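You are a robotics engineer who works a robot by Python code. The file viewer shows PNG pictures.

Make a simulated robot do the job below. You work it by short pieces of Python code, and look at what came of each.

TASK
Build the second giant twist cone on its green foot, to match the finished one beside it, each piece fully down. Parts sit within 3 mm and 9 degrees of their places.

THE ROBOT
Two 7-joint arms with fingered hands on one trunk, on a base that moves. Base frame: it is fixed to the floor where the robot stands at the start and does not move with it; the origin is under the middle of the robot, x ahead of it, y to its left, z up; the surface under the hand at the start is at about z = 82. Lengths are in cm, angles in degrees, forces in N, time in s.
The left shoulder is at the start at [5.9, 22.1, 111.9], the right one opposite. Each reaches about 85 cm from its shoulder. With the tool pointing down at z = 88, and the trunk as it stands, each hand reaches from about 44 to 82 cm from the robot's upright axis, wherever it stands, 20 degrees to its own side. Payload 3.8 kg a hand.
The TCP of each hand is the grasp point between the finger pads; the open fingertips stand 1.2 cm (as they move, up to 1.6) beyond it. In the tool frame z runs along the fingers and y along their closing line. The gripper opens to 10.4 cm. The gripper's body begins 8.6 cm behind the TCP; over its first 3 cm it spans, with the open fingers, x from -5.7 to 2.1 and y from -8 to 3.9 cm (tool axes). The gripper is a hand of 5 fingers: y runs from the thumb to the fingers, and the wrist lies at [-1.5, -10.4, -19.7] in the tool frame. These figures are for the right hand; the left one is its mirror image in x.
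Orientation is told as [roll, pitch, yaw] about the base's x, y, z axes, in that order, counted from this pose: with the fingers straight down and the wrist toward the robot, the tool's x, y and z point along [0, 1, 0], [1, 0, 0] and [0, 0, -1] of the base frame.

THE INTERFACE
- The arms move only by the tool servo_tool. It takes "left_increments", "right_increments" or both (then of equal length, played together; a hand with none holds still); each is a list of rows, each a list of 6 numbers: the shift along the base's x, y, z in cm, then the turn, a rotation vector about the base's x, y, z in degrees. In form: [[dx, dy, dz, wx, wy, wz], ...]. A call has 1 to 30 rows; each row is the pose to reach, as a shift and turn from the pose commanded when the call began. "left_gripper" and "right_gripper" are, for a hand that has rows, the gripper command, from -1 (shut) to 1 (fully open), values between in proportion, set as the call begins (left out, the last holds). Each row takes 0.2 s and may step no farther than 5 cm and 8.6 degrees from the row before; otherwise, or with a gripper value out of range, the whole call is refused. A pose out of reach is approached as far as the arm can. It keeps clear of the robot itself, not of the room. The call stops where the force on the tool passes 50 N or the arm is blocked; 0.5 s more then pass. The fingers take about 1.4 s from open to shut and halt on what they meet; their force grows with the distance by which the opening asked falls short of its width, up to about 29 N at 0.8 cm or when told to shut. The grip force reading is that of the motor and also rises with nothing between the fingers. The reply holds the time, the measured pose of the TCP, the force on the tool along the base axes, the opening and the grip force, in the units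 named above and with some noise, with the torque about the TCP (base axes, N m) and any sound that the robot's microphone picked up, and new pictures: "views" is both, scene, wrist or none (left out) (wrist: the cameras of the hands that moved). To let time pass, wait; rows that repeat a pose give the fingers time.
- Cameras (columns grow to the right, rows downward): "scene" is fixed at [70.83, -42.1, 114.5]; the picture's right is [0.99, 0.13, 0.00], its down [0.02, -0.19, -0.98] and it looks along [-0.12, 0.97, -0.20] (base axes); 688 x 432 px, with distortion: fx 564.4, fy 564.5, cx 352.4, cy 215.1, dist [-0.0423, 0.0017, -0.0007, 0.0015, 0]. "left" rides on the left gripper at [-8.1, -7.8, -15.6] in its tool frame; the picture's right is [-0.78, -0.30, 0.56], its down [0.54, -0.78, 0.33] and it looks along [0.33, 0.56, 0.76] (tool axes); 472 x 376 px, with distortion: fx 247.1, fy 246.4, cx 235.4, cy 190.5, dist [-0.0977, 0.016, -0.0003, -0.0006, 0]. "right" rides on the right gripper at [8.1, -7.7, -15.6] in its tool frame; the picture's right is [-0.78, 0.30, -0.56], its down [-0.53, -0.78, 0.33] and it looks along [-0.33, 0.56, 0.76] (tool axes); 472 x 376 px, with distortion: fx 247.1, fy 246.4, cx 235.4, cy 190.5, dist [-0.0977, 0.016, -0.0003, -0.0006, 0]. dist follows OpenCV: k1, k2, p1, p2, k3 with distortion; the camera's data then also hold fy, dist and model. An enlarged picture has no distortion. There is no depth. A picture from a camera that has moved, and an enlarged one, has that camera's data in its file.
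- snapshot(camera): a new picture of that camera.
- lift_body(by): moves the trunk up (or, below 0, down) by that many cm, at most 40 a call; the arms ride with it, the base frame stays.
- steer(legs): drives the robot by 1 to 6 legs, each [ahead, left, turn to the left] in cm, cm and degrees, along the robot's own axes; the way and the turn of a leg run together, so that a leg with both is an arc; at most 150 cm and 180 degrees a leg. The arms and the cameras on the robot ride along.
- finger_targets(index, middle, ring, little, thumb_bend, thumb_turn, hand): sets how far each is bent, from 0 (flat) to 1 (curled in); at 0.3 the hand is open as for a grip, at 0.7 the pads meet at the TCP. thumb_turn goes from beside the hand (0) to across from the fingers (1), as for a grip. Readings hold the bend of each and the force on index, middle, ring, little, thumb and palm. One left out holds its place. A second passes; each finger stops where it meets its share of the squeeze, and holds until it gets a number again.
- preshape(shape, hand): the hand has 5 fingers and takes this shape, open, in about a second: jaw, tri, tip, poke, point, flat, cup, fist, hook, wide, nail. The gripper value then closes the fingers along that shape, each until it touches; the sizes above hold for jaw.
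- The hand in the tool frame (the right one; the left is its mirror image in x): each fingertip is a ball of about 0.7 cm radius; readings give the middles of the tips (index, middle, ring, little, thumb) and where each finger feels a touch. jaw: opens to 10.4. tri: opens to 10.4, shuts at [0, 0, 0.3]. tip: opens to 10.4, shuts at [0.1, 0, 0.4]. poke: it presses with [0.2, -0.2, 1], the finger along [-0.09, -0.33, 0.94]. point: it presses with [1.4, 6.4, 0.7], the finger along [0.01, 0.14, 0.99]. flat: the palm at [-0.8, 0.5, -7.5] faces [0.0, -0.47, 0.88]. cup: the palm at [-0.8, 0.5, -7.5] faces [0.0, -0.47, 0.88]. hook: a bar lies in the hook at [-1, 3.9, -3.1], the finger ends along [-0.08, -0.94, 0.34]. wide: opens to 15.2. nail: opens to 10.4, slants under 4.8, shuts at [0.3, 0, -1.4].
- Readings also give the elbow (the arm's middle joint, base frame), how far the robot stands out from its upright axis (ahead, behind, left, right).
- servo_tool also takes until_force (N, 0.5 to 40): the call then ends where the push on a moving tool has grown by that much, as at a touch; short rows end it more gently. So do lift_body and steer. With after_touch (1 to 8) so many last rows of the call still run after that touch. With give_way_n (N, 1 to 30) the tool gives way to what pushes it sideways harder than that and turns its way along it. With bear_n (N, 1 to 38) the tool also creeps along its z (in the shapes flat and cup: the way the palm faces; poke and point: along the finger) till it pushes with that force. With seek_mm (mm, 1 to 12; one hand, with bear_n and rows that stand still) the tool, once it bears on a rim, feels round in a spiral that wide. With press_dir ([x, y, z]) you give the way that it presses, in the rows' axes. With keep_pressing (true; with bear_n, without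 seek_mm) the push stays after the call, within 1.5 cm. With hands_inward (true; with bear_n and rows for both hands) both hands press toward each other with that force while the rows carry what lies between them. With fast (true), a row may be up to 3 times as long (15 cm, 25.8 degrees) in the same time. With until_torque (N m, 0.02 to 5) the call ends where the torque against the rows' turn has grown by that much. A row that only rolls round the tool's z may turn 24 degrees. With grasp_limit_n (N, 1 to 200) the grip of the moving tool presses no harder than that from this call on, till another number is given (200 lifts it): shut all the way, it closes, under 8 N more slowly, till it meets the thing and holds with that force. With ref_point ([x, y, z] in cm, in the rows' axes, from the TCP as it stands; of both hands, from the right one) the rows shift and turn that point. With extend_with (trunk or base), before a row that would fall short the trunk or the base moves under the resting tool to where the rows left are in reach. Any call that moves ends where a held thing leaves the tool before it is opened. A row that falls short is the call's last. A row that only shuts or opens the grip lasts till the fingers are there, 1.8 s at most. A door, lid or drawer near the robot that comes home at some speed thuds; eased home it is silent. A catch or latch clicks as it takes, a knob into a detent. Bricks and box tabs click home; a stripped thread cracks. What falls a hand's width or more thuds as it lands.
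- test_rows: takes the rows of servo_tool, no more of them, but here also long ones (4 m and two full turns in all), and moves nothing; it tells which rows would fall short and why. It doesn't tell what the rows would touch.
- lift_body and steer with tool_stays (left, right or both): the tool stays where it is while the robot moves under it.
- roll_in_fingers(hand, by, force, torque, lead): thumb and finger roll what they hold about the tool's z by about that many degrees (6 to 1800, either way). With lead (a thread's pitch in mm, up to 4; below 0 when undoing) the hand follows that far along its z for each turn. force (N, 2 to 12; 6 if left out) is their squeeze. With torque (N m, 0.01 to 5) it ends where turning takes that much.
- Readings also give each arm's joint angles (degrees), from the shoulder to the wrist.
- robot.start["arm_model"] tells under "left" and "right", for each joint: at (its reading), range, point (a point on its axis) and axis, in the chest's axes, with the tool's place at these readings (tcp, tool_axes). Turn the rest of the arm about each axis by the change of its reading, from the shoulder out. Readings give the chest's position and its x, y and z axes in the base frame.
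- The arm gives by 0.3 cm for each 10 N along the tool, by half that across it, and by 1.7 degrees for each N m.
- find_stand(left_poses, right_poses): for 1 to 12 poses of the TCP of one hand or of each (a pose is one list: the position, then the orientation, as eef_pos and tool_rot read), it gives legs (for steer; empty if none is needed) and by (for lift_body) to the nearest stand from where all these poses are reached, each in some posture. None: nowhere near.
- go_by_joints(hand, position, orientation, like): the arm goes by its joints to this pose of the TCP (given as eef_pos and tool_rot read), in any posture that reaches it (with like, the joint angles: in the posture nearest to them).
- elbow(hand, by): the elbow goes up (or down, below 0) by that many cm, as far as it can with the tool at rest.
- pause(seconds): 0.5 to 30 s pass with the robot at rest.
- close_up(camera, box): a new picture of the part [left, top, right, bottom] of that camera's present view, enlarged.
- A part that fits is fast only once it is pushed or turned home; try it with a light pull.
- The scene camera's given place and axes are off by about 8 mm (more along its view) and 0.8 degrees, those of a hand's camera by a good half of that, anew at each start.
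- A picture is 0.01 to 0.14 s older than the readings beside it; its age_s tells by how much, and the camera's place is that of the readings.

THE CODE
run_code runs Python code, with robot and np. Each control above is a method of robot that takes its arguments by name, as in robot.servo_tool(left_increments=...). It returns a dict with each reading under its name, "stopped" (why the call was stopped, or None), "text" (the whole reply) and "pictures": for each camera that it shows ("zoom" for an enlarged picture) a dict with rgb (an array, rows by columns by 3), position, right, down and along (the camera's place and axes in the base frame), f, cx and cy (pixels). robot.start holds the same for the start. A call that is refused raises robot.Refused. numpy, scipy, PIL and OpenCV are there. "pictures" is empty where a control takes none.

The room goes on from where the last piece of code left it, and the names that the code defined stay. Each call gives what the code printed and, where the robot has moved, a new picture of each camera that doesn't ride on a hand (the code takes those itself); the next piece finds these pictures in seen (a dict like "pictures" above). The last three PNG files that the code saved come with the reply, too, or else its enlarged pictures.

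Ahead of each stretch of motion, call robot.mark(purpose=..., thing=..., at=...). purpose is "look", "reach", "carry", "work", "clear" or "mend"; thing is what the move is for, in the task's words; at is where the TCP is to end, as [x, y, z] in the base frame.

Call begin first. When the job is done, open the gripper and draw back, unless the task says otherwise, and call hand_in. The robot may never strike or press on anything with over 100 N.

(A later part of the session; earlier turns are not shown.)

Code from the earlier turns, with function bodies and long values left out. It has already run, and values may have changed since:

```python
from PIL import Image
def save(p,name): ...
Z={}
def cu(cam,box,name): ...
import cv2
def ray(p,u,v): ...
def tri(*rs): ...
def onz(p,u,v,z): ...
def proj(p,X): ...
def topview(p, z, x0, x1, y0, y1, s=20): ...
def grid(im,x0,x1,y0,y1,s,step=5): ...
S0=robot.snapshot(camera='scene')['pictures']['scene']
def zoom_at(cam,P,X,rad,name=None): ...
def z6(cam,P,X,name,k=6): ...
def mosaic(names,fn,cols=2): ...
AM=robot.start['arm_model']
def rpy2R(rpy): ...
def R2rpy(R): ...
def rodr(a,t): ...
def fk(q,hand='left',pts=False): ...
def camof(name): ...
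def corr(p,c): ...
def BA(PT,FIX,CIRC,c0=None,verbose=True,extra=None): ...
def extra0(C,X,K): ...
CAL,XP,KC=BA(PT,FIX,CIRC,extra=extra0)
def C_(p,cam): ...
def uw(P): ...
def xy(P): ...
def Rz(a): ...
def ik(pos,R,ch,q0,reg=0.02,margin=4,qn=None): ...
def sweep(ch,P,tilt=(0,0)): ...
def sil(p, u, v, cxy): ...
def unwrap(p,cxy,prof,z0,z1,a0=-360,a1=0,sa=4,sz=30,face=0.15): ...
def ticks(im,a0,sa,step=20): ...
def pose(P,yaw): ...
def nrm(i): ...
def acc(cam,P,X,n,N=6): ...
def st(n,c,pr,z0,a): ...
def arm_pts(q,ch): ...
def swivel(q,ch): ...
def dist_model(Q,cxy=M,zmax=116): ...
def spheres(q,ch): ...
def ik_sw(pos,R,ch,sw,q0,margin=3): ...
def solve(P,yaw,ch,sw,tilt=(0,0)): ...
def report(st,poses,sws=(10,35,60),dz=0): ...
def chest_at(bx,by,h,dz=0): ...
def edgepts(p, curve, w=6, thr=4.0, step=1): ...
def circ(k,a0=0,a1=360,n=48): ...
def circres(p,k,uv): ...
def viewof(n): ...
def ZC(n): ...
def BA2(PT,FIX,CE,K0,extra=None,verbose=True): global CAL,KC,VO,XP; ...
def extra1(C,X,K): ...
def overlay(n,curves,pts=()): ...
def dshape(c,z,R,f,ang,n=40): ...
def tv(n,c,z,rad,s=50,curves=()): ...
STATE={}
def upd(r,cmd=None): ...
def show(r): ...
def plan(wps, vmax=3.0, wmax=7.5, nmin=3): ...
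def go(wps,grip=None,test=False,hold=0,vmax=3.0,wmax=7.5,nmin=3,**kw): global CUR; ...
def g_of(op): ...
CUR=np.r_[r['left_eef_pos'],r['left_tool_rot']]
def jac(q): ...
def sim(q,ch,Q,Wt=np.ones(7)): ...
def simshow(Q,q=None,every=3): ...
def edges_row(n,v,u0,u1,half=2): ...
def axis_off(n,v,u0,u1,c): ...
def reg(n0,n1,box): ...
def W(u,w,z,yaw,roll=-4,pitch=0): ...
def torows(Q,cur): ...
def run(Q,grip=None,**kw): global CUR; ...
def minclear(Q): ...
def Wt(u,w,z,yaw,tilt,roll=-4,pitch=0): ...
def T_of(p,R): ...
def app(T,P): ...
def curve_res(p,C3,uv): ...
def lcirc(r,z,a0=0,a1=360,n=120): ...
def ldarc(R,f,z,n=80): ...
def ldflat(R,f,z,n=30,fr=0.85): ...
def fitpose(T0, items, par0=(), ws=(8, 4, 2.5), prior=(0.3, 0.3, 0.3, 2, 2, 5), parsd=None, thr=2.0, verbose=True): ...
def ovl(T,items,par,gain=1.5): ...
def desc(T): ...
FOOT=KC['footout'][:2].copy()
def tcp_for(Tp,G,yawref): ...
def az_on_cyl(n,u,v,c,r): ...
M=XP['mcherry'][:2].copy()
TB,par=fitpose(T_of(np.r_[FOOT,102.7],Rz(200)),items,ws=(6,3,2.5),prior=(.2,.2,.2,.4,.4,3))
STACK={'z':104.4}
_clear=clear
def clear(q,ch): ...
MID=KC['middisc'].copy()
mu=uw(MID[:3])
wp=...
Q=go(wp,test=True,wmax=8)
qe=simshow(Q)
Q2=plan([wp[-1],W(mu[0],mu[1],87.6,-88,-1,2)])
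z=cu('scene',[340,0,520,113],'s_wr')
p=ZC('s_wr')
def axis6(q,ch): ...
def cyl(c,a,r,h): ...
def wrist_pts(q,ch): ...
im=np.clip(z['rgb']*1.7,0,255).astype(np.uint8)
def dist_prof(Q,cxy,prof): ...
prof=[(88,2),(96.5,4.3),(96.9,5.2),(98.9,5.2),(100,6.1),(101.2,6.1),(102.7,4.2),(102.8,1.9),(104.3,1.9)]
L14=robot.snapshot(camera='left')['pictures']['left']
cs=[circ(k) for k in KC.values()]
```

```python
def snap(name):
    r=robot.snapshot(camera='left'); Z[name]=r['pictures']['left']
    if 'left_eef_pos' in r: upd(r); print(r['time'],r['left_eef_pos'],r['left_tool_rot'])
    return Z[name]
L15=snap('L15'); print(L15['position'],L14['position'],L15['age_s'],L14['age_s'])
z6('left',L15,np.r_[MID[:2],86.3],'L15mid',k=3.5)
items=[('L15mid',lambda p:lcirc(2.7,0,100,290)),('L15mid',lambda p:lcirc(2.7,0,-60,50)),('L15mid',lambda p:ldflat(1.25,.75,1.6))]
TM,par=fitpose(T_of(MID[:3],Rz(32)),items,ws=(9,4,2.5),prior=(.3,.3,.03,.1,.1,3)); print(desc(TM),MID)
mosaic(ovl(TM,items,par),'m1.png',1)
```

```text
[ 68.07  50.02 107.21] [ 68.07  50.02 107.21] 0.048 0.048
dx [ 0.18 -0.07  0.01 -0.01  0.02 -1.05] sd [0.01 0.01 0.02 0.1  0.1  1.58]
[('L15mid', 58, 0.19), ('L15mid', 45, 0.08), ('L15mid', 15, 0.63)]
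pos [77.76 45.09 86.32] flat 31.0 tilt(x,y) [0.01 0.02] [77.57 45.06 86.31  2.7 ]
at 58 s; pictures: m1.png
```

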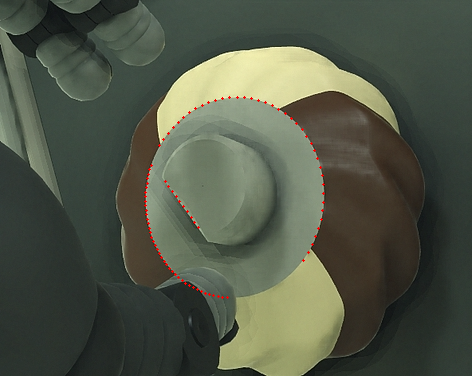

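```python
r=go([[77.68,45.09,89.2,-1,2,-74.5],[77.68,45.09,87.58,-1,2,-74.5]],vmax=1.0,until_force=5)
if not r['stopped']:
    r=robot.servo_tool(left_increments=[[0,0,0,0,0,0]],left_gripper=-1,grasp_limit_n=14); upd(r); show(r)
L16=snap('L16'); z6('left',L16,np.r_[MID[:2],86.3],'L16mid',k=3); z6('scene',S0,np.r_[MID[:2],87],'S16mid',k=5)
def miditems(l): return [(l,lambda p:lcirc(2.7,0,115,265)),(l,lambda p:ldflat(1.25,.75,1.6))]
items=miditems('L16mid')+[('S16mid',lambda p:lcirc(2.7,0,160,330))]
TM,par=fitpose(T_of([77.68,45.09,86.31],Rz(31.5)),items,ws=(9,4,2.5),prior=(.3,.3,.1,1,1,3)); print(desc(TM))
GM=np.linalg.inv(T_of(STATE['p'],STATE['R']))@TM; print(desc(GM))
mosaic(ovl(TM,items,par),'m1.png',2)
```

```text
t 59.7 stop None pos [77.81, 45.03, 87.73] rot [-1.1, 1.9, -74.5] F [-0.6, 1.2, 0.4] T [0.0, 0.04, 0.01]
  open 5.01 grip 0.0 ff [0.0, 0.1, 0.0, 0.0, 0.0, 0.0] tips [[-0.81, 3.19, 0.38], [0.82, 3.26, 0.37], [2.55, -0.7, -5.61], [3.7, -0.74, -6.14], [0.04, -3.36, 0.34]]
  q [24.0, 58.0, -13.1, 30.6, 99.9, -74.5, -97.8] elbow uw [ 56.85  33.48 119.39] sw 68 {'model': 4.6, 'back': 3.8, 'left': 17.8, 'handle': 20.0, 'stack': 1.1} chest [11.83, 13.15, 132.74]
   ["left joints allow a turn about the tool's z of: [0.0, -50.0]"]
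t 61.6 stop None pos [77.8, 45.04, 87.73] rot [-1.1, 1.9, -74.4] F [0.4, 0.4, 0.5] T [-0.02, -0.02, 0.0]
  open 1.93 grip 14.0 ff [7.1, 7.1, 0.1, 0.0, 13.3, 0.0] tips [[-0.9, 1.72, 0.43], [0.93, 1.57, 0.43], [2.52, -0.76, -6.03], [3.54, -0.68, -6.61], [-0.02, -1.9, 0.29]]
  q [23.9, 58.1, -13.1, 30.7, 99.9, -74.5, -97.7] elbow uw [ 56.85  33.48 119.39] sw 68 {'model': 4.5, 'back': 3.8, 'left': 17.7, 'handle': 20.0, 'stack': 1.1} chest [11.82, 13.15, 132.74]
   ["left joints allow a turn about the tool's z of: [0.0, -50.0]"]
dx [-0.06  0.11  0.02  0.55 -0.44 -0.56] sd [0.01 0.01 0.02 0.48 0.38 1.34]
[('L16mid', 51, 0.16), ('L16mid', 15, 0.23), ('S16mid', 59, 0.18)]
pos [77.58 45.15 86.33] flat 30.9 tilt(x,y) [-0.1 -0.7]
pos [-0.16 -0.12  1.41] flat -15.3 tilt(x,y) [-1.38 -1.25]
at 62 s; pictures: scene, m1.png
```

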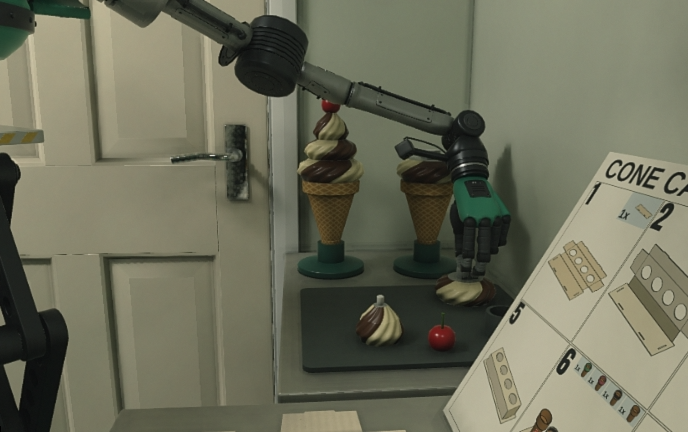

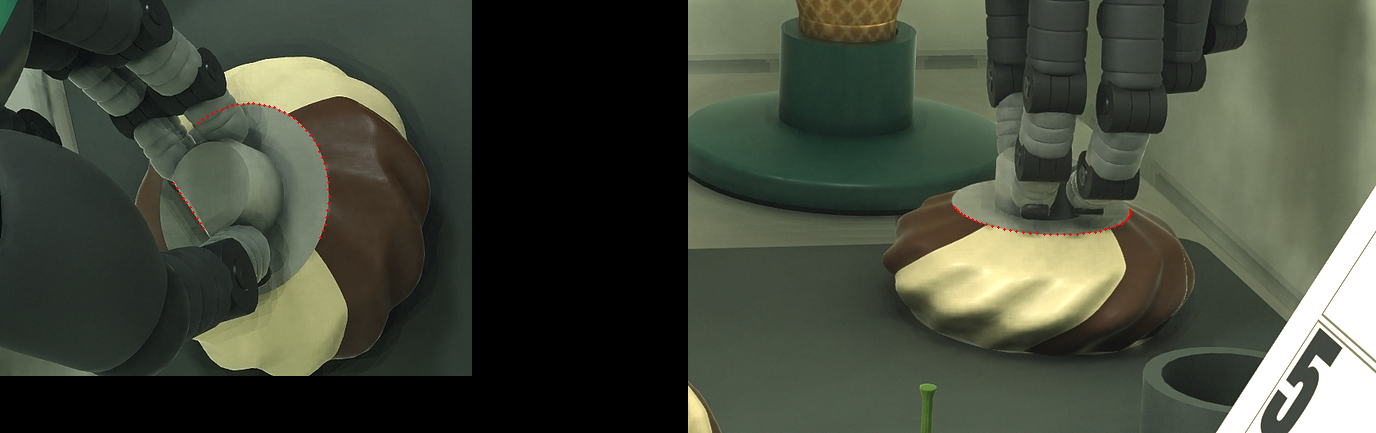

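```python
FLAT=201.0; AX=TB[:2,3].copy()
tgt=tcp_for(T_of(np.r_[AX,102.67+3.6],Rz(FLAT)),GM,90); print(tgt)
hv=tgt+[0,0,2.5,0,0,0]
wp=[np.r_[CUR[:2],91,CUR[3:]],W(85,24,96,-72,-1,1),W(83,22,103,-20,-1,1),W(83.5,29,110.3,50,-1,1),W(84.2,39,110.8,76,-1,1),hv]
Q=go(wp,test=True,wmax=8); qe=simshow(Q); print([uw(q[:3]).round(1).tolist() for q in Q[-11:]])
```

```text
[ 71.55  62.56 107.67  -1.38   1.25  95.66]
30 rows: every row is in reach
left fingertips at the last pose, as now bent (base frame): [[72.3, 64.3, 109.9], [70.5, 64.1, 109.8], [69.0, 61.8, 116.2], [67.9, 61.7, 116.8], [71.8, 60.7, 110.0]]
0 [86.1 25.7 88.5] -88 [21, 59, -12, 35, 101, -74, -96] e 0.0 sw 70 {'model': 4.1, 'back': 3.9, 'left': 17.2, 'handle': 19.4, 'stack': 1.7}
3 [85.4 24.5 94.7] -78 [-8, 72, 2, 61, 113, -62, -74] e 0.0 sw 86 {'model': 2.9, 'back': 4.3, 'left': 10.4, 'handle': 17.8, 'stack': 5.6}
6 [84.3 23.1 98.6] -57 [-44, 71, 36, 83, 101, -49, -39] e 0.0 sw 88 {'model': 4.5, 'back': 4.8, 'left': 6.4, 'handle': 17.6, 'stack': 9.5}
9 [ 83.5  22.2 101.1] -37 [-54, 68, 47, 97, 78, -47, -1] e 0.0 sw 85 {'model': 6.6, 'back': 5.8, 'left': 4.9, 'handle': 17.2, 'stack': 12.1}
12 [ 82.9  22.  103.4] -17 [-53, 66, 50, 106, 57, -56, 32] e 0.0 sw 82 {'model': 8.6, 'back': 7.1, 'left': 4.6, 'handle': 16.7, 'stack': 14.6}
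15 [ 82.9  23.  106. ] 3 [-52, 67, 51, 111, 47, -69, 57] e 0.0 sw 79 {'model': 10.1, 'back': 7.8, 'left': 4.9, 'handle': 17.0, 'stack': 16.6}
18 [ 83.1  25.  108.4] 24 [-49, 70, 52, 111, 44, -83, 75] e 0.0 sw 79 {'model': 11.1, 'back': 7.9, 'left': 5.6, 'handle': 18.0, 'stack': 17.9}
21 [ 83.4  27.9 110. ] 44 [-48, 74, 52, 107, 44, -95, 90] e 0.0 sw 80 {'model': 11.6, 'back': 8.4, 'left': 6.4, 'handle': 19.2, 'stack': 18.2}
24 [ 83.9  33.5 110.7] 65 [-46, 74, 52, 99, 44, -104, 101] e 0.0 sw 79 {'model': 11.2, 'back': 6.0, 'left': 6.7, 'handle': 19.6, 'stack': 16.5}
27 [ 84.2  41.6 110.6] 80 [-46, 72, 56, 89, 41, -106, 102] e 0.0 sw 75 {'model': 9.9, 'back': 3.0, 'left': 6.1, 'handle': 18.6, 'stack': 14.5}
29 [ 84.2  44.1 110.2] 82 [-46, 70, 57, 87, 40, -105, 100] e 0.0 sw 74 {'model': 9.2, 'back': 2.7, 'left': 5.8, 'handle': 18.0, 'stack': 14.0}
[[83.2, 25.9, 109.1], [83.3, 26.9, 109.6], [83.4, 27.9, 110.0], [83.5, 29.1, 110.3], [83.6, 30.9, 110.5], [83.9, 33.5, 110.7], [84.1, 36.4, 110.8], [84.2, 39.1, 110.8], [84.2, 41.6, 110.6], [84.2, 43.3, 110.3], [84.2, 44.1, 110.2]]
at 62 s; pictures: scene
```

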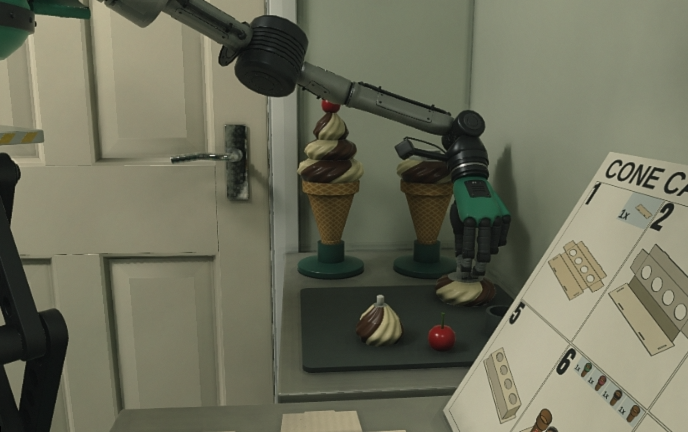

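```python
robot.mark(purpose='carry',thing='middle swirl onto the big swirl',at=[float(v) for v in tgt[:3]])
r=run(Q)
```

```text
t 68.2 stop None pos [71.53, 62.65, 110.21] rot [-1.5, 1.3, 95.4] F [0.5, -0.1, -1.0] T [0.0, -0.01, 0.02]
  open 1.91 grip 13.9 ff [7.5, 5.5, 0.0, 0.0, 12.7, 0.1] tips [[-0.82, 1.58, 0.4], [0.93, 1.57, 0.43], [2.46, -0.41, -6.58], [3.66, -0.47, -6.99], [-0.08, -1.82, 0.34]]
  q [-37.0, 67.2, 52.7, 86.6, 34.7, -107.0, 97.1] elbow uw [ 50.34  44.95 124.78] sw 68 {'model': 8.5, 'back': 2.8, 'left': 6.5, 'handle': 16.8, 'stack': 14.2} chest [11.77, 13.02, 133.18]
   ["left joints allow a turn about the tool's z of: [170.0, -70.0]"]
at 68 s; pictures: scene
```

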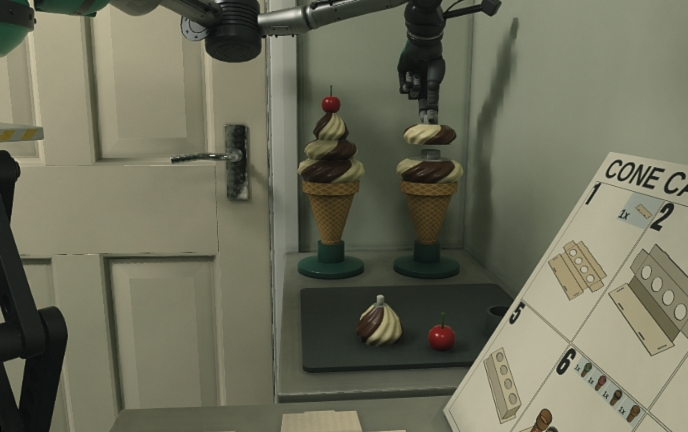

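```python
L17=snap('L17'); Tn=T_of(STATE['p'],STATE['R']); T0=Tn@GM
z6('left',L17,T0[:3,3],'L17mid',k=3); z6('scene',S0,(71.7,62.5,105.5),'S17')
items=miditems('L17mid')+[('S17',lambda p:lcirc(2.7,0,-5,140)),('S17',lambda p:lcirc(p[0],-p[1],-5,140))]
T1,par=fitpose(T0,items,[3.85,3.6],ws=(7,3,2.5),prior=(.2,.2,.15,.7,.7,3),parsd=np.array([.2,.2])); print(desc(T0)); print(desc(T1))
bi=[('S17',lambda p:lcirc(4.0,0,-5,140))]
T2,_=fitpose(TB,bi,ws=(4,2.5),prior=(.1,.1,.1,.3,.3,.1)); print(desc(T2))
bi+=[('S17',lambda p:ldarc(1.8,1.08,1.6)),('S17',lambda p:ldflat(1.8,1.08,1.6,fr=1))]
mosaic(ovl(T1,items,par)+ovl(T2,bi,par)+[np.clip(Z['S17']['rgb']*1.6,0,255).astype(np.uint8)],'m1.png',2)
```

```text
dx [ 0.09 -0.31 -0.    0.85 -0.66  0.95  3.85  3.6 ] sd [0.01 0.01 0.01 0.34 0.23 1.28 0.2  0.2 ]
[('L17mid', 54, 0.07), ('L17mid', 15, 0.2), ('S17', 56, 0.24), ('S17', 0, None)]
pos [ 71.74  62.52 108.81] flat -159.3 tilt(x,y) [-0.12  0.04]
pos [ 71.55  62.77 108.81] flat -158.3 tilt(x,y) [0.18 1.07]
dx [ 0.03 -0.01  0.   -0.06  0.04  0.  ] sd [0.07 0.1  0.02 0.25 0.22 0.1 ]
[('S17', 54, 0.22)]
pos [ 71.72  62.43 102.67] flat -158.3 tilt(x,y) [-0.28  0.15]
at 68 s; pictures: m1.png
```

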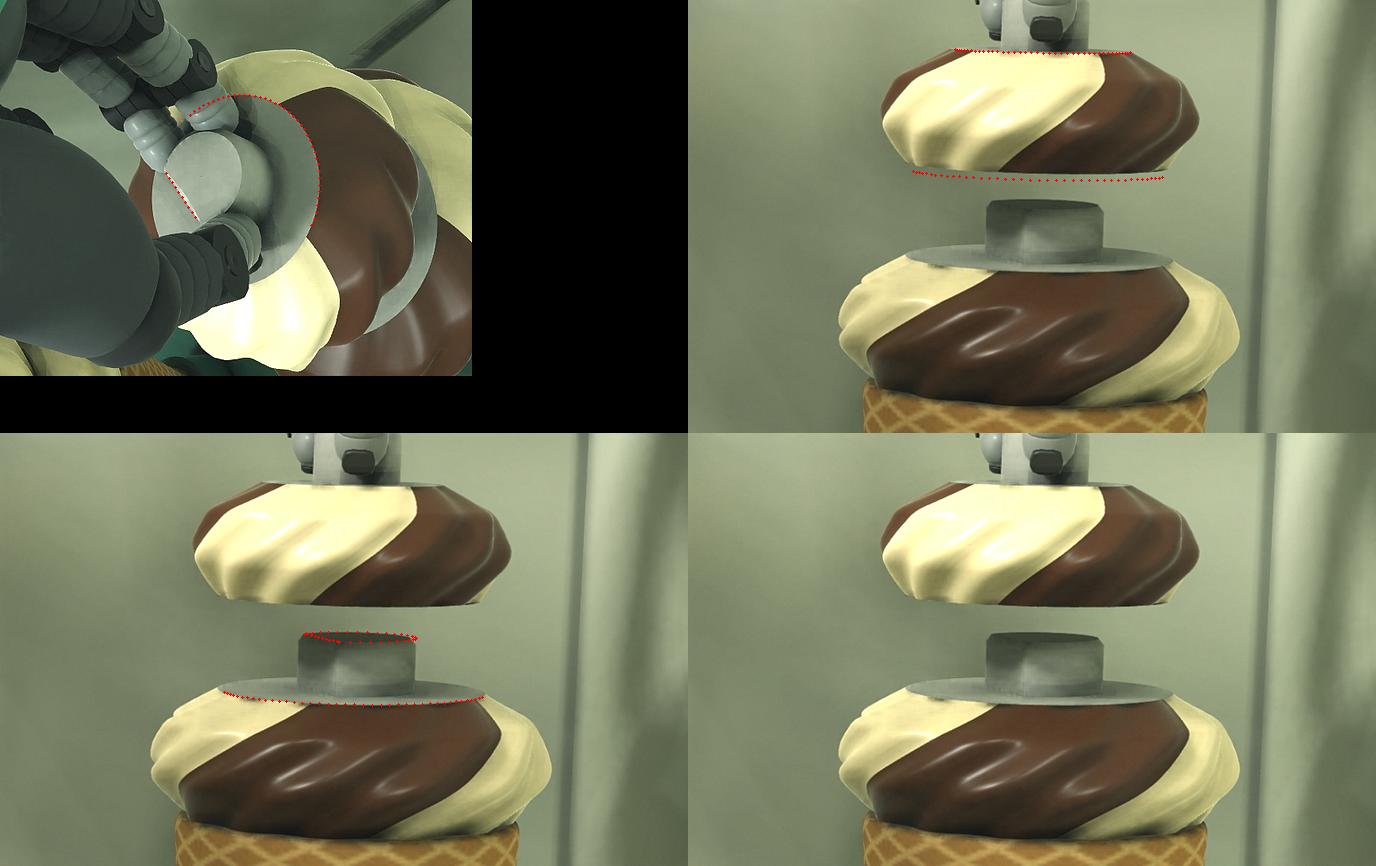

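```python
items=miditems('L17mid')+[('S17',lambda p:lcirc(2.7,0,-25,160)),('S17',lambda p:lcirc(p[0],-p[1],-25,160))]
T1,par=fitpose(T1,items,[3.9,3.4],ws=(5,3,2.5),prior=(.2,.2,.15,1.5,1.5,3),parsd=np.array([.1,.1])); print(desc(T1),'bottom',app(T1,[0,0,-3.4]))
bi=[('L17mid',lambda p:lcirc(4.0,0,60,150))]
T2,_=fitpose(TB,bi,ws=(9,4,2.5),prior=(.3,.3,.02,.1,.1,.1)); print(desc(T2))
for v,a,b in ((110,193,511),(162,222,485),(53,257,445),(225,298,415),(322,151,551)): print(v,axis_off('S17',v,a,b,AX))
im=cv2.resize(np.clip(Z['S17']['rgb'][:290,170:540]*1.6,0,255).astype(np.uint8),None,fx=2.4,fy=2.4,interpolation=cv2.INTER_CUBIC)
for u,v in proj(ZC('S17'),np.c_[np.tile(AX,(40,1)),np.linspace(102,111,40)]): cv2.circle(im,(int((u-170+.5)*2.4),int((v+.5)*2.4)),1,(255,0,0),-1)
mosaic([im,ovl(T2,bi,par,1)[0]],'m1.png',2)
```

```text
dx [ 0.   -0.01 -0.    0.02 -0.13  0.13  3.88  3.4 ] sd [0.01 0.01 0.01 0.26 0.18 1.26 0.03 0.01]
[('L17mid', 53, 0.12), ('L17mid', 15, 0.05), ('S17', 54, 0.24), ('S17', 56, 0.25)]
pos [ 71.54  62.78 108.8 ] flat -158.2 tilt(x,y) [0.3  1.14] bottom [[ 71.52  62.71 105.4 ]]
dx [-0.02 -0.26  0.   -0.   -0.   -0.  ] sd [0.02 0.01 0.02 0.1  0.1  0.1 ]
[('L17mid', 56, 0.02)]
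pos [ 71.68  62.67 102.67] flat -158.3 tilt(x,y) [-0.27  0.22]
110 (-0.197, 4.554, 107.07)
162 (-0.146, 3.787, 105.53)
53 (-0.235, 2.673, 108.74)
225 (0.015, 1.744, 103.65)
322 (-0.132, 5.948, 100.76)
at 68 s; pictures: m1.png
```

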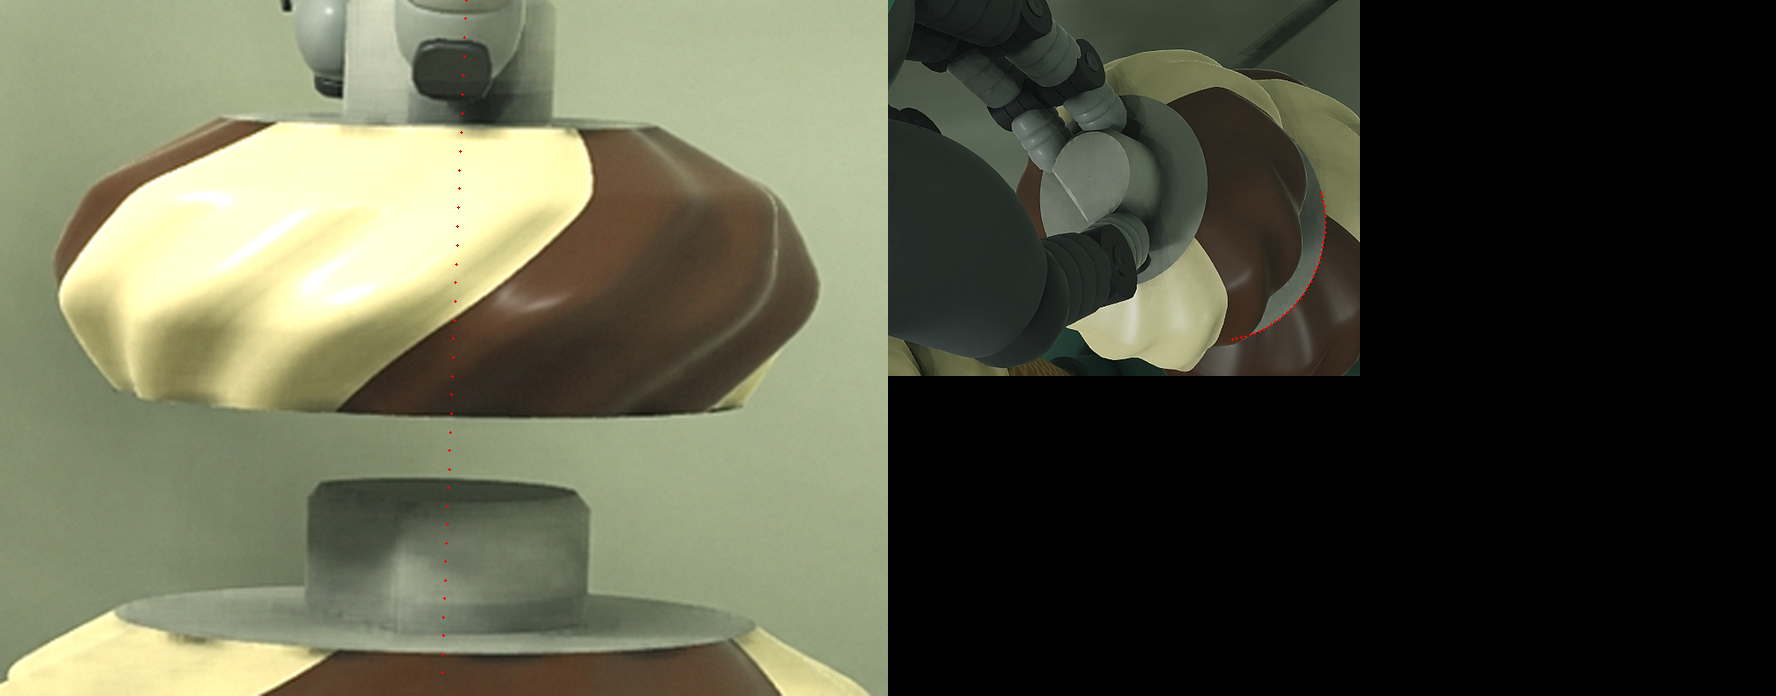

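```python
c=CUR.copy()+[0.13,-0.04,0,0,0,0]
r=go([c+[0,0,-0.8,0,0,0],c+[0,0,-3.0,0,0,0]],vmax=0.45,until_force=7)
z6('scene',S0,(71.7,62.5,104.5),'S18'); z6('scene',S0,(54.2,59.6,104.5),'S18m')
mosaic([np.clip(Z[n]['rgb']*1.5,0,255).astype(np.uint8) for n in ('S18m','S18')],'m1.png',2)
pm2=[(98.9,4.9),(100.8,5.9),(102.67,4.0),(104.3,4.6),(106.07,2.7),(107.5,3.1),(110.8,0.9)]
a=unwrap(ZC('S18m'),M,pm2,98.5,107,-150,-10,sa=6,sz=40); b=unwrap(ZC('S18'),AX-[0.05,0],pm2,98.5,107,-150,-10,sa=6,sz=40)
mosaic([ticks(np.clip(i*1.5,0,255).astype(np.uint8),-150,6,10) for i in (a,b)],'m2.png',1)
```

```text
t 70.5 stop None pos [71.75, 62.47, 107.47] rot [-1.6, 1.2, 95.4] F [-0.1, -0.6, 4.0] T [0.02, 0.01, 0.03]
  open 1.91 grip 13.9 ff [7.7, 5.6, 0.0, 0.0, 13.2, 0.0] tips [[-0.82, 1.58, 0.4], [0.93, 1.57, 0.43], [2.46, -0.41, -6.58], [3.66, -0.47, -6.99], [-0.08, -1.82, 0.34]]
  q [-36.1, 66.5, 48.2, 85.4, 34.7, -103.6, 99.4] elbow uw [ 49.88  45.16 124.34] sw 70 {'model': 7.1, 'back': 2.6, 'left': 6.6, 'handle': 16.3, 'stack': 11.3} chest [11.78, 13.03, 133.13]
   ["left joints allow a turn about the tool's z of: [160.0, -60.0]"]
at 70 s; pictures: scene, m1.png, m2.png
```

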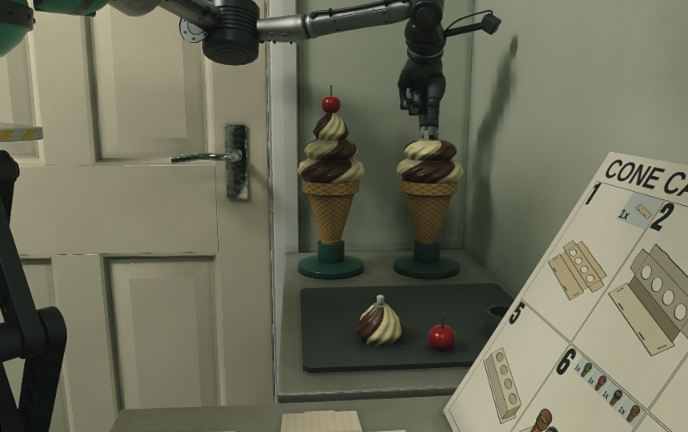

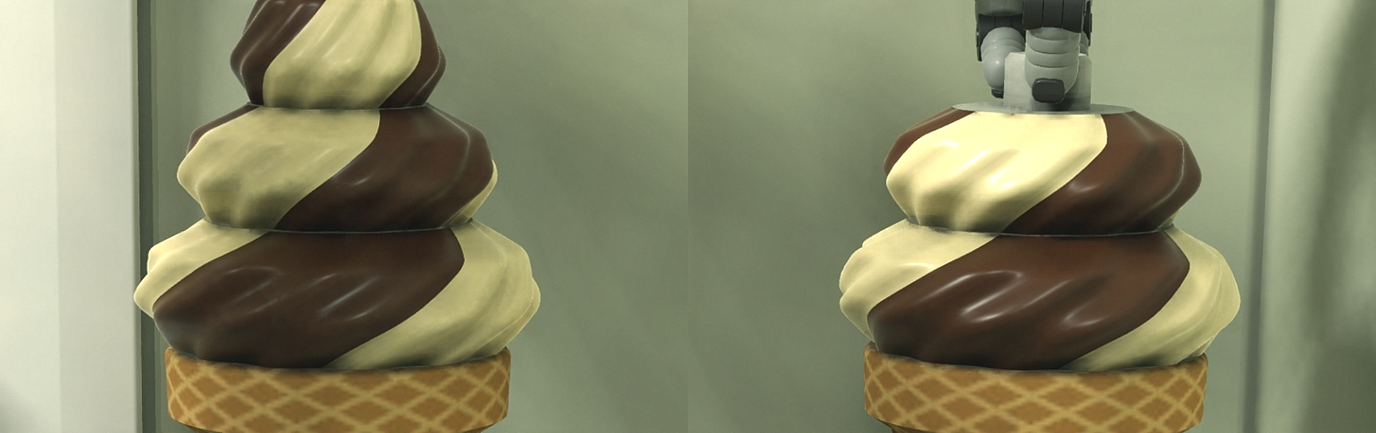

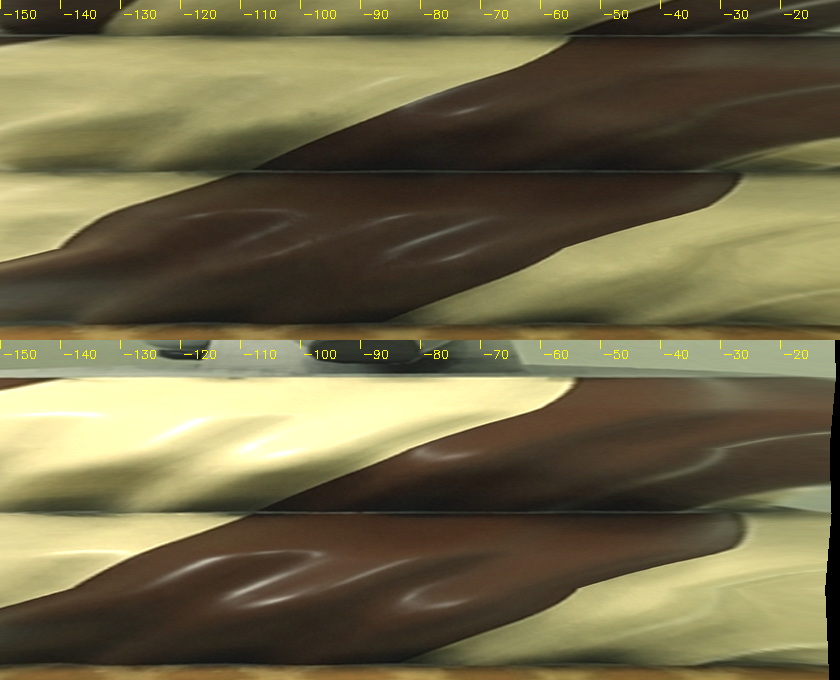

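```python
robot.mark(purpose='clear',thing='middle swirl',at=[71.7,62.5,111])
r=robot.servo_tool(left_increments=[[0,0,0,0,0,0]],left_gripper=g_of(4.6)); upd(r); show(r)
L19=snap('L19'); z6('scene',S0,(71.7,62.5,105.5),'S19'); z6('left',L19,np.r_[AX,106.07],'L19mid',k=3)
items=miditems('L19mid')+[('S19',lambda p:lcirc(2.7,0,-25,160))]
TM2,par=fitpose(T_of(np.r_[AX,106.07],Rz(201)),items,ws=(8,3,2.5),prior=(.2,.2,.1,.4,.4,3)); print(desc(TM2))
TOP=KC['topdisc'].copy()
z6('scene',S0,(TOP[0],TOP[1],85.5),'S19top'); z6('scene',S0,(54.2,59.6,109),'S19m')
im=Z['S19top']['rgb']; 
pt=[(0,2.6),(0.7,2.95),(1.4,3.1),(2.8,2.5),(4.6,0.9)]
a=unwrap(ZC('S19m'),M,[(106.07+z,r_) for z,r_ in pt],105.8,111,-150,-10,sa=6,sz=60); b=unwrap(ZC('S19top'),TOP[:2],[(TOP[2]-4.6+z,r_) for z,r_ in pt],TOP[2]-4.87,TOP[2]+0.33,-150,-10,sa=6,sz=60)
mosaic([ticks(np.clip(i*1.5,0,255).astype(np.uint8),-150,6,10) for i in (a,b)],'m2.png',1)
mosaic(['S19top','S19m'],'m1.png',2)
```

```text
t 72.2 stop None pos [71.61, 62.59, 107.23] rot [-1.5, 1.3, 95.4] F [-0.2, -0.3, 0.3] T [-0.02, -0.06, -0.01]
  open 4.62 grip 0.1 ff [0.0, 0.0, 0.0, 0.0, 0.0, 0.0] tips [[-0.83, 2.95, 0.42], [0.91, 2.97, 0.42], [2.52, -0.68, -5.62], [3.61, -0.73, -6.28], [0.04, -3.14, 0.32]]
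  q [-36.2, 66.4, 48.1, 85.4, 34.7, -103.5, 99.4] elbow uw [ 49.88  45.16 124.34] sw 70 {'model': 6.9, 'back': 2.6, 'left': 6.5, 'handle': 16.2, 'stack': 11.1} chest [11.79, 13.08, 133.11]
   ["left joints allow a turn about the tool's z of: [160.0, -60.0]"]
dx [ 0.11 -0.12  0.    0.   -0.03  0.46] sd [0.01 0.01 0.01 0.25 0.21 1.26]
[('L19mid', 59, 0.01), ('L19mid', 15, 0.03), ('S19', 54, 0.05)]
pos [ 71.61  62.49 106.07] flat -158.5 tilt(x,y) [0.03 0.02]
at 72 s; pictures: scene, m2.png, m1.png
```

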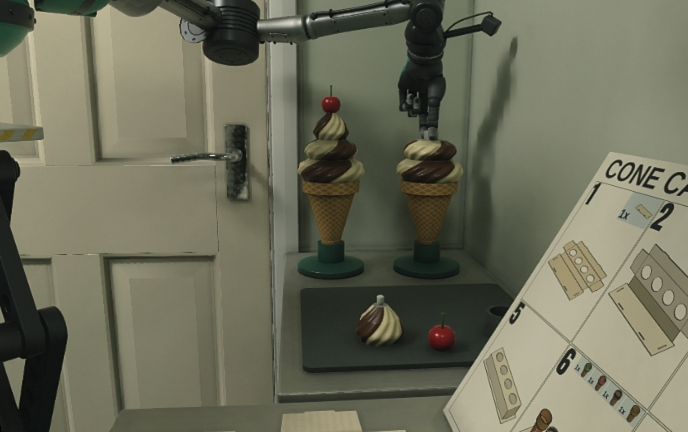

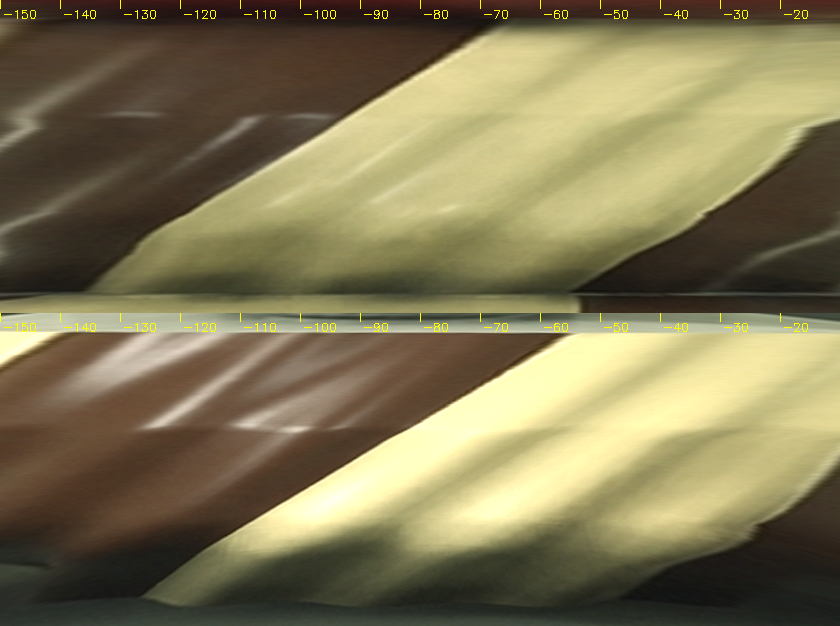

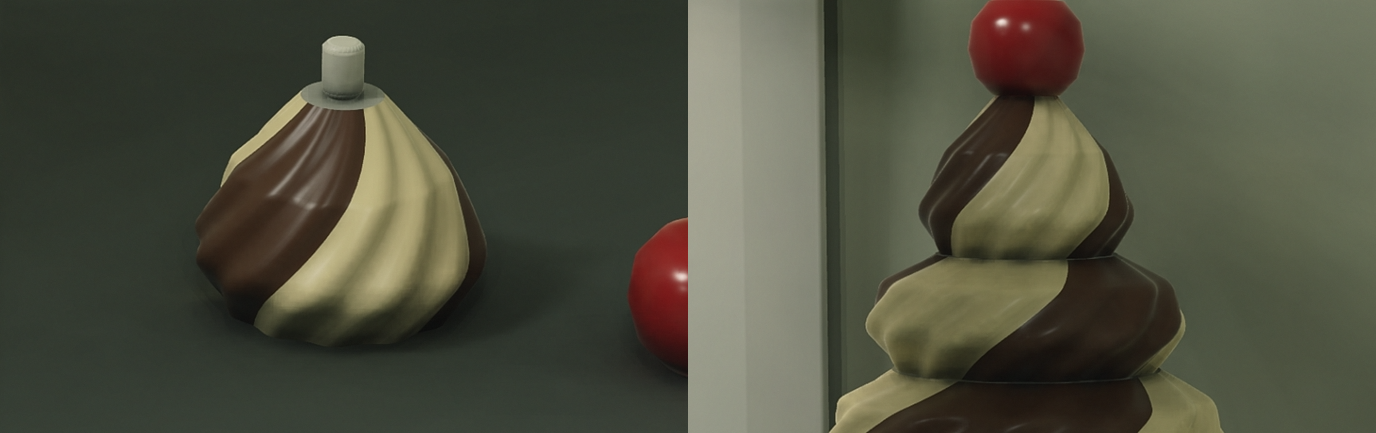

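```python
STACK['z']=107.8
tu=uw(TOP[:3]); print(tu)
wp=[np.r_[CUR[:2],110.6,CUR[3:]],W(83.5,32,110,50,0),W(82,21,103,-20,0),W(74,14,94.5,-82,0),W(tu[0],tu[1],90.6,-100,0)]
Q=go(wp,test=True,wmax=8); qe=simshow(Q)
Q2=plan([wp[-1],W(tu[0],tu[1],84.6,-100,0)]); qe=simshow(Q2,qe)
Q3=plan([Q2[-1],W(tu[0],tu[1],89,-100,0),Wt(80,16,106,-60,25,roll=0)]); qe=simshow(Q3,qe)
Q4=plan([Q3[-1],W(83,26,111,20,0),W(84.3,38,111.5,65,0),W(84.3,44,110.5,70,0)]); qe=simshow(Q4,qe)
```

```text
[70.43 12.09 87.5 ]
32 rows: every row is in reach
left fingertips at the last pose, as now bent (base frame): [[65.0, 25.2, 90.3], [66.8, 25.3, 90.3], [68.1, 29.1, 96.3], [69.2, 29.1, 97.0], [65.5, 31.3, 90.4]]
0 [ 84.3  44.1 108.2] 82 [-36, 67, 49, 86, 35, -105, 99] e 0.0 sw 70 {'model': 7.4, 'back': 2.6, 'left': 6.5, 'handle': 16.5, 'stack': 8.5}
3 [ 84.2  41.8 110.5] 77 [-37, 68, 51, 90, 35, -107, 96] e 0.0 sw 69 {'model': 8.8, 'back': 3.5, 'left': 6.5, 'handle': 16.8, 'stack': 11.0}
6 [ 83.6  32.9 110.1] 53 [-38, 68, 48, 103, 37, -101, 88] e 0.0 sw 72 {'model': 10.0, 'back': 8.4, 'left': 6.5, 'handle': 16.9, 'stack': 13.9}
9 [ 83.1  28.7 109.1] 34 [-41, 66, 48, 109, 38, -92, 76] e 0.0 sw 72 {'model': 10.2, 'back': 8.2, 'left': 5.9, 'handle': 16.1, 'stack': 15.2}
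12 [ 82.8  25.7 107.2] 15 [-43, 63, 48, 112, 40, -80, 62] e 0.0 sw 73 {'model': 9.9, 'back': 8.0, 'left': 5.4, 'handle': 15.1, 'stack': 15.3}
15 [ 82.4  23.1 104.9] -4 [-45, 61, 47, 111, 45, -67, 45] e 0.0 sw 74 {'model': 9.2, 'back': 8.3, 'left': 5.0, 'handle': 14.7, 'stack': 14.9}
18 [ 81.9  20.5 102.6] -23 [-47, 62, 44, 108, 56, -55, 25] e 0.0 sw 77 {'model': 8.3, 'back': 7.9, 'left': 5.0, 'handle': 15.1, 'stack': 15.2}
21 [ 80.1  18.2 100.3] -43 [-48, 64, 41, 105, 71, -47, 0] e 0.0 sw 81 {'model': 7.5, 'back': 9.1, 'left': 5.1, 'handle': 15.7, 'stack': 15.6}
24 [77.3 16.1 97.7] -62 [-47, 66, 35, 102, 87, -45, -26] e 0.0 sw 85 {'model': 6.9, 'back': 11.9, 'left': 5.5, 'handle': 16.1, 'stack': 15.7}
27 [74.2 14.1 94.7] -81 [-41, 69, 24, 98, 100, -46, -51] e 0.0 sw 89 {'model': 6.6, 'back': 15.7, 'left': 6.6, 'handle': 16.5, 'stack': 15.4}
30 [70.9 12.3 91.1] -98 [-27, 72, 5, 95, 108, -49, -69] e 0.0 sw 92 {'model': 6.6, 'back': 17.7, 'left': 8.3, 'handle': 16.7, 'stack': 15.8}
31 [70.4 12.1 90.6] -100 [-25, 71, 3, 94, 108, -50, -71] e 0.0 sw 92 {'model': 6.7, 'back': 17.8, 'left': 8.5, 'handle': 16.5, 'stack': 16.0}
0 [70.4 12.1 89.9] -100 [-23, 70, 1, 93, 107, -50, -72] e 0.0 sw 91 {'model': 6.6, 'back': 17.8, 'left': 8.7, 'handle': 16.1, 'stack': 15.8}
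3 [70.4 12.1 85.3] -100 [-14, 64, -8, 86, 104, -50, -76] e 0.0 sw 87 {'model': 6.3, 'back': 17.8, 'left': 10.2, 'handle': 13.9, 'stack': 14.3}
4 [70.4 12.1 84.6] -100 [-13, 63, -9, 85, 103, -50, -77] e 0.0 sw 86 {'model': 6.4, 'back': 17.8, 'left': 10.5, 'handle': 13.7, 'stack': 14.1}
0 [70.4 12.1 85.3] -100 [-14, 64, -8, 86, 104, -50, -76] e 0.0 sw 87 {'model': 6.3, 'back': 17.8, 'left': 10.2, 'handle': 13.9, 'stack': 14.3}
3 [70.5 12.1 90.6] -100 [-25, 72, 2, 94, 109, -49, -72] e 0.0 sw 93 {'model': 6.6, 'back': 17.7, 'left': 8.6, 'handle': 16.7, 'stack': 15.9}
6 [72.  12.7 96.1] -93 [-39, 73, 21, 97, 113, -53, -65] e 0.0 sw 91 {'model': 6.9, 'back': 16.4, 'left': 7.2, 'handle': 17.7, 'stack': 15.7}
9 [ 75.3  14.1 101.3] -78 [-41, 67, 34, 94, 116, -57, -55] e 0.0 sw 83 {'model': 5.9, 'back': 13.8, 'left': 6.3, 'handle': 16.2, 'stack': 13.6}
12 [ 79.4  15.8 105.5] -60 [-41, 62, 42, 91, 118, -54, -46] e 0.0 sw 76 {'model': 4.4, 'back': 9.4, 'left': 5.7, 'handle': 14.6, 'stack': 11.5}
13 [ 80.  16. 106.] -57 [-41, 61, 42, 91, 119, -53, -45] e 0.0 sw 76 {'model': 4.2, 'back': 8.8, 'left': 5.7, 'handle': 14.4, 'stack': 11.3}
0 [ 80.1  16.1 106.2] -55 [-43, 61, 45, 93, 116, -51, -41] e 0.0 sw 76 {'model': 4.6, 'back': 8.8, 'left': 5.3, 'handle': 14.5, 'stack': 12.1}
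3 [ 80.7  17.4 107.9] -37 [-63, 62, 60, 108, 88, -40, -1] e 0.0 sw 83 {'model': 9.2, 'back': 8.7, 'left': 3.2, 'handle': 17.8, 'stack': 16.6}
6 [ 81.5  19.8 109.4] -17 [-64, 64, 64, 115, 60, -54, 36] e 0.0 sw 82 {'model': 11.9, 'back': 8.8, 'left': 3.3, 'handle': 18.4, 'stack': 18.3}
9 [ 82.3  23.  110.5] 3 [-64, 68, 66, 115, 51, -70, 57] e 0.0 sw 82 {'model': 13.0, 'back': 8.5, 'left': 4.1, 'handle': 19.5, 'stack': 18.5}
12 [ 83.1  26.7 111.1] 24 [-63, 71, 66, 111, 47, -83, 74] e 0.0 sw 82 {'model': 13.2, 'back': 7.9, 'left': 4.8, 'handle': 20.3, 'stack': 17.5}
15 [ 83.8  31.8 111.4] 48 [-63, 74, 66, 104, 46, -95, 90] e 0.0 sw 83 {'model': 12.9, 'back': 8.2, 'left': 5.5, 'handle': 21.0, 'stack': 15.4}
18 [ 84.3  38.4 111.5] 65 [-62, 73, 67, 96, 46, -100, 96] e 0.0 sw 82 {'model': 12.1, 'back': 5.2, 'left': 5.4, 'handle': 20.8, 'stack': 12.8}
21 [ 84.3  44.  110.5] 70 [-62, 69, 68, 91, 44, -97, 93] e 0.0 sw 81 {'model': 10.8, 'back': 4.4, 'left': 4.5, 'handle': 19.9, 'stack': 10.7}
at 72 s; pictures: scene
```

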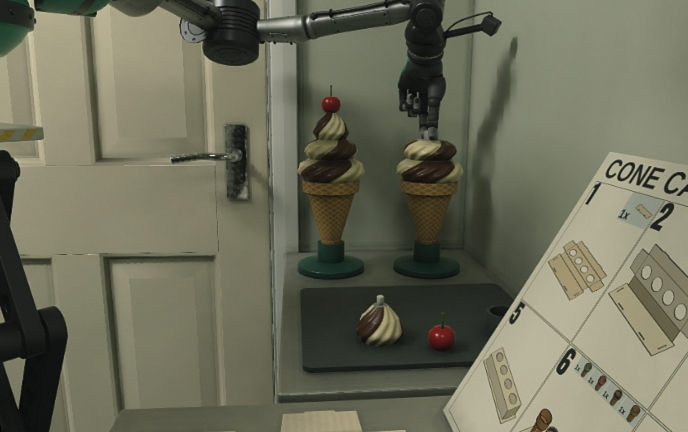

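```python
robot.mark(purpose='reach',thing='top swirl',at=[float(TOP[0]),float(TOP[1]),84.6])
r=run(Q[:3])
r=run(Q[3:],grip=g_of(8.6))
```

```text
t 73.2 stop None pos [71.66, 62.14, 110.68] rot [-1.2, 1.4, 94.9] F [-0.2, -0.1, 0.5] T [-0.05, 0.0, 0.02]
  open 4.62 grip 0.1 ff [0.0, 0.0, 0.1, 0.0, 0.1, 0.1] tips [[-0.83, 2.95, 0.42], [0.91, 2.97, 0.42], [2.52, -0.68, -5.62], [3.66, -0.81, -6.15], [0.04, -3.14, 0.32]]
  q [-37.3, 68.1, 52.6, 86.5, 35.5, -107.3, 97.0] elbow uw [ 50.03  44.91 125.14] sw 69 {'model': 8.8, 'back': 2.6, 'left': 6.5, 'handle': 17.3, 'stack': 11.0} chest [11.85, 13.12, 133.28]
   ["left joints allow a turn about the tool's z of: [170.0, -70.0]"]
t 79.4 stop None pos [65.65, 28.14, 90.7] rot [0.3, -0.2, -86.7] F [0.1, -0.4, -0.3] T [0.0, -0.01, -0.04]
  open 8.73 grip 0.2 ff [0.0, 0.1, 0.0, 0.0, 0.0, 0.0] tips [[-0.83, 4.99, 0.36], [0.85, 5.01, 0.33], [2.52, -0.68, -5.62], [3.66, -0.81, -6.15], [0.01, -5.25, 0.25]]
  q [-24.9, 66.5, 6.5, 94.8, 102.6, -53.7, -70.2] elbow uw [ 50.65  43.27 121.59] sw 86 {'model': 6.5, 'back': 17.9, 'left': 8.4, 'handle': 14.5, 'stack': 16.0} chest [11.75, 13.16, 132.96]
   ["left joints allow a turn about the tool's z of: [130.0, -300.0]"]
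at 79 s; pictures: scene
```

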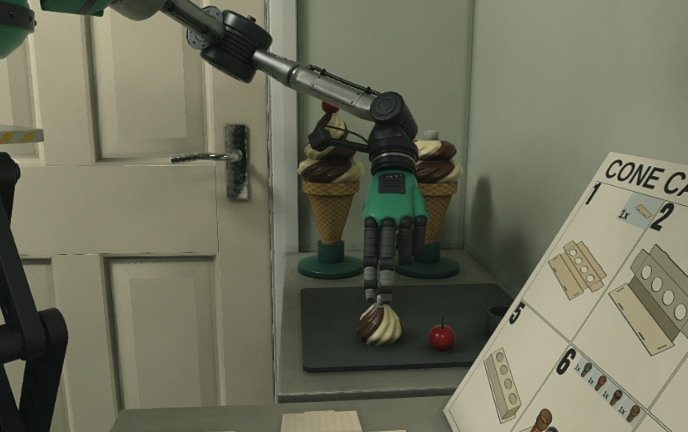

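```python
L20=snap('L20'); z6('left',L20,TOP[:3]-[0,0,1.5],'L20top',k=3.5); z6('scene',S0,(TOP[0],TOP[1],88),'S20',k=5)
items=[('L20top',lambda p:lcirc(0.9,0,0,360))]
TT,par=fitpose(T_of(TOP[:3],Rz(30.5)),items,ws=(8,3,2.5),prior=(.3,.3,.03,.1,.1,.1)); print(desc(TT),TOP)
mosaic(ovl(TT,items,par)+[Z['S20']['rgb']],'m1.png',2)
```

```text
dx [ 0.05 -0.    0.   -0.   -0.   -0.  ] sd [0.01 0.02 0.03 0.1  0.1  0.1 ]
[('L20top', 52, 0.01)]
pos [65.71 28.22 87.5 ] flat 30.5 tilt(x,y) [-0.  0.] [65.66 28.2  87.5   0.9 ]
at 79 s; pictures: m1.png
```

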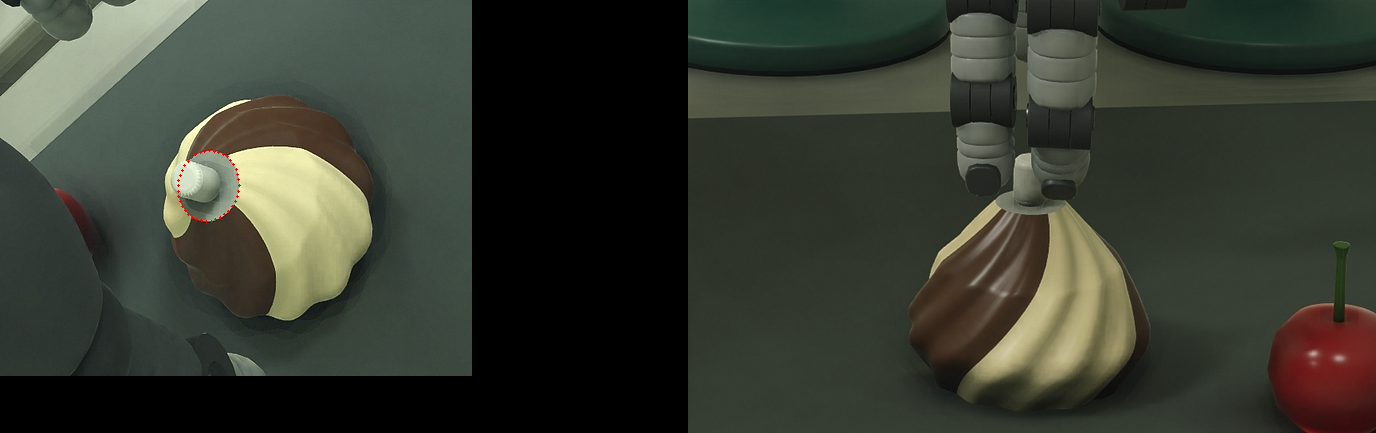

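```python
r=go([[65.68,28.1,84.6,0,0,-86.5]],vmax=1.0,until_force=5)
if not r['stopped']:
    r=robot.servo_tool(left_increments=[[0,0,0,0,0,0]],left_gripper=-1,grasp_limit_n=10); upd(r); show(r)
L21=snap('L21'); z6('left',L21,TOP[:3]-[0,0,2.5],'L21top',k=2.5); z6('scene',S0,(TOP[0],TOP[1],86),'S21',k=5)
cs=[circ(KC['topdisc'])]
mosaic([overlay('L21top',cs),overlay('S21',cs)],'m1.png',2)
```

```text
t 82.3 stop None pos [65.73, 28.07, 84.57] rot [0.3, -0.3, -86.7] F [0.0, -0.1, 1.0] T [0.0, 0.02, -0.01]
  open 8.73 grip 0.0 ff [0.0, 0.0, 0.1, 0.1, 0.0, 0.0] tips [[-0.83, 4.99, 0.36], [0.85, 5.01, 0.33], [2.52, -0.68, -5.62], [3.66, -0.81, -6.15], [0.01, -5.25, 0.25]]
  q [-14.9, 59.2, -3.9, 85.5, 99.0, -53.2, -76.3] elbow uw [ 50.    40.71 117.59] sw 81 {'model': 6.4, 'back': 17.9, 'left': 10.4, 'handle': 12.4, 'stack': 14.1} chest [11.75, 13.16, 132.96]
   ["left joints allow a turn about the tool's z of: [130.0, -30.0]"]
t 84.3 stop None pos [65.74, 28.07, 84.6] rot [0.4, -0.3, -86.7] F [-0.7, -0.2, -0.3] T [0.0, -0.02, -0.04]
  open 5.32 grip 10.2 ff [2.1, 2.8, 0.0, 0.0, 5.2, 0.1] tips [[-0.94, 3.05, 0.34], [0.93, 3.14, 0.38], [2.52, -0.68, -5.62], [3.59, -0.81, -6.3], [0.02, -3.86, 0.29]]
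  q [-14.9, 59.2, -3.8, 85.6, 98.9, -53.1, -76.3] elbow uw [ 50.08  41.11 117.47] sw 81 {'model': 6.4, 'back': 17.9, 'left': 10.4, 'handle': 12.4, 'stack': 14.1} chest [11.75, 13.16, 132.96]
   ["left joints allow a turn about the tool's z of: [130.0, -30.0]"]
at 84 s; pictures: scene, m1.png
```

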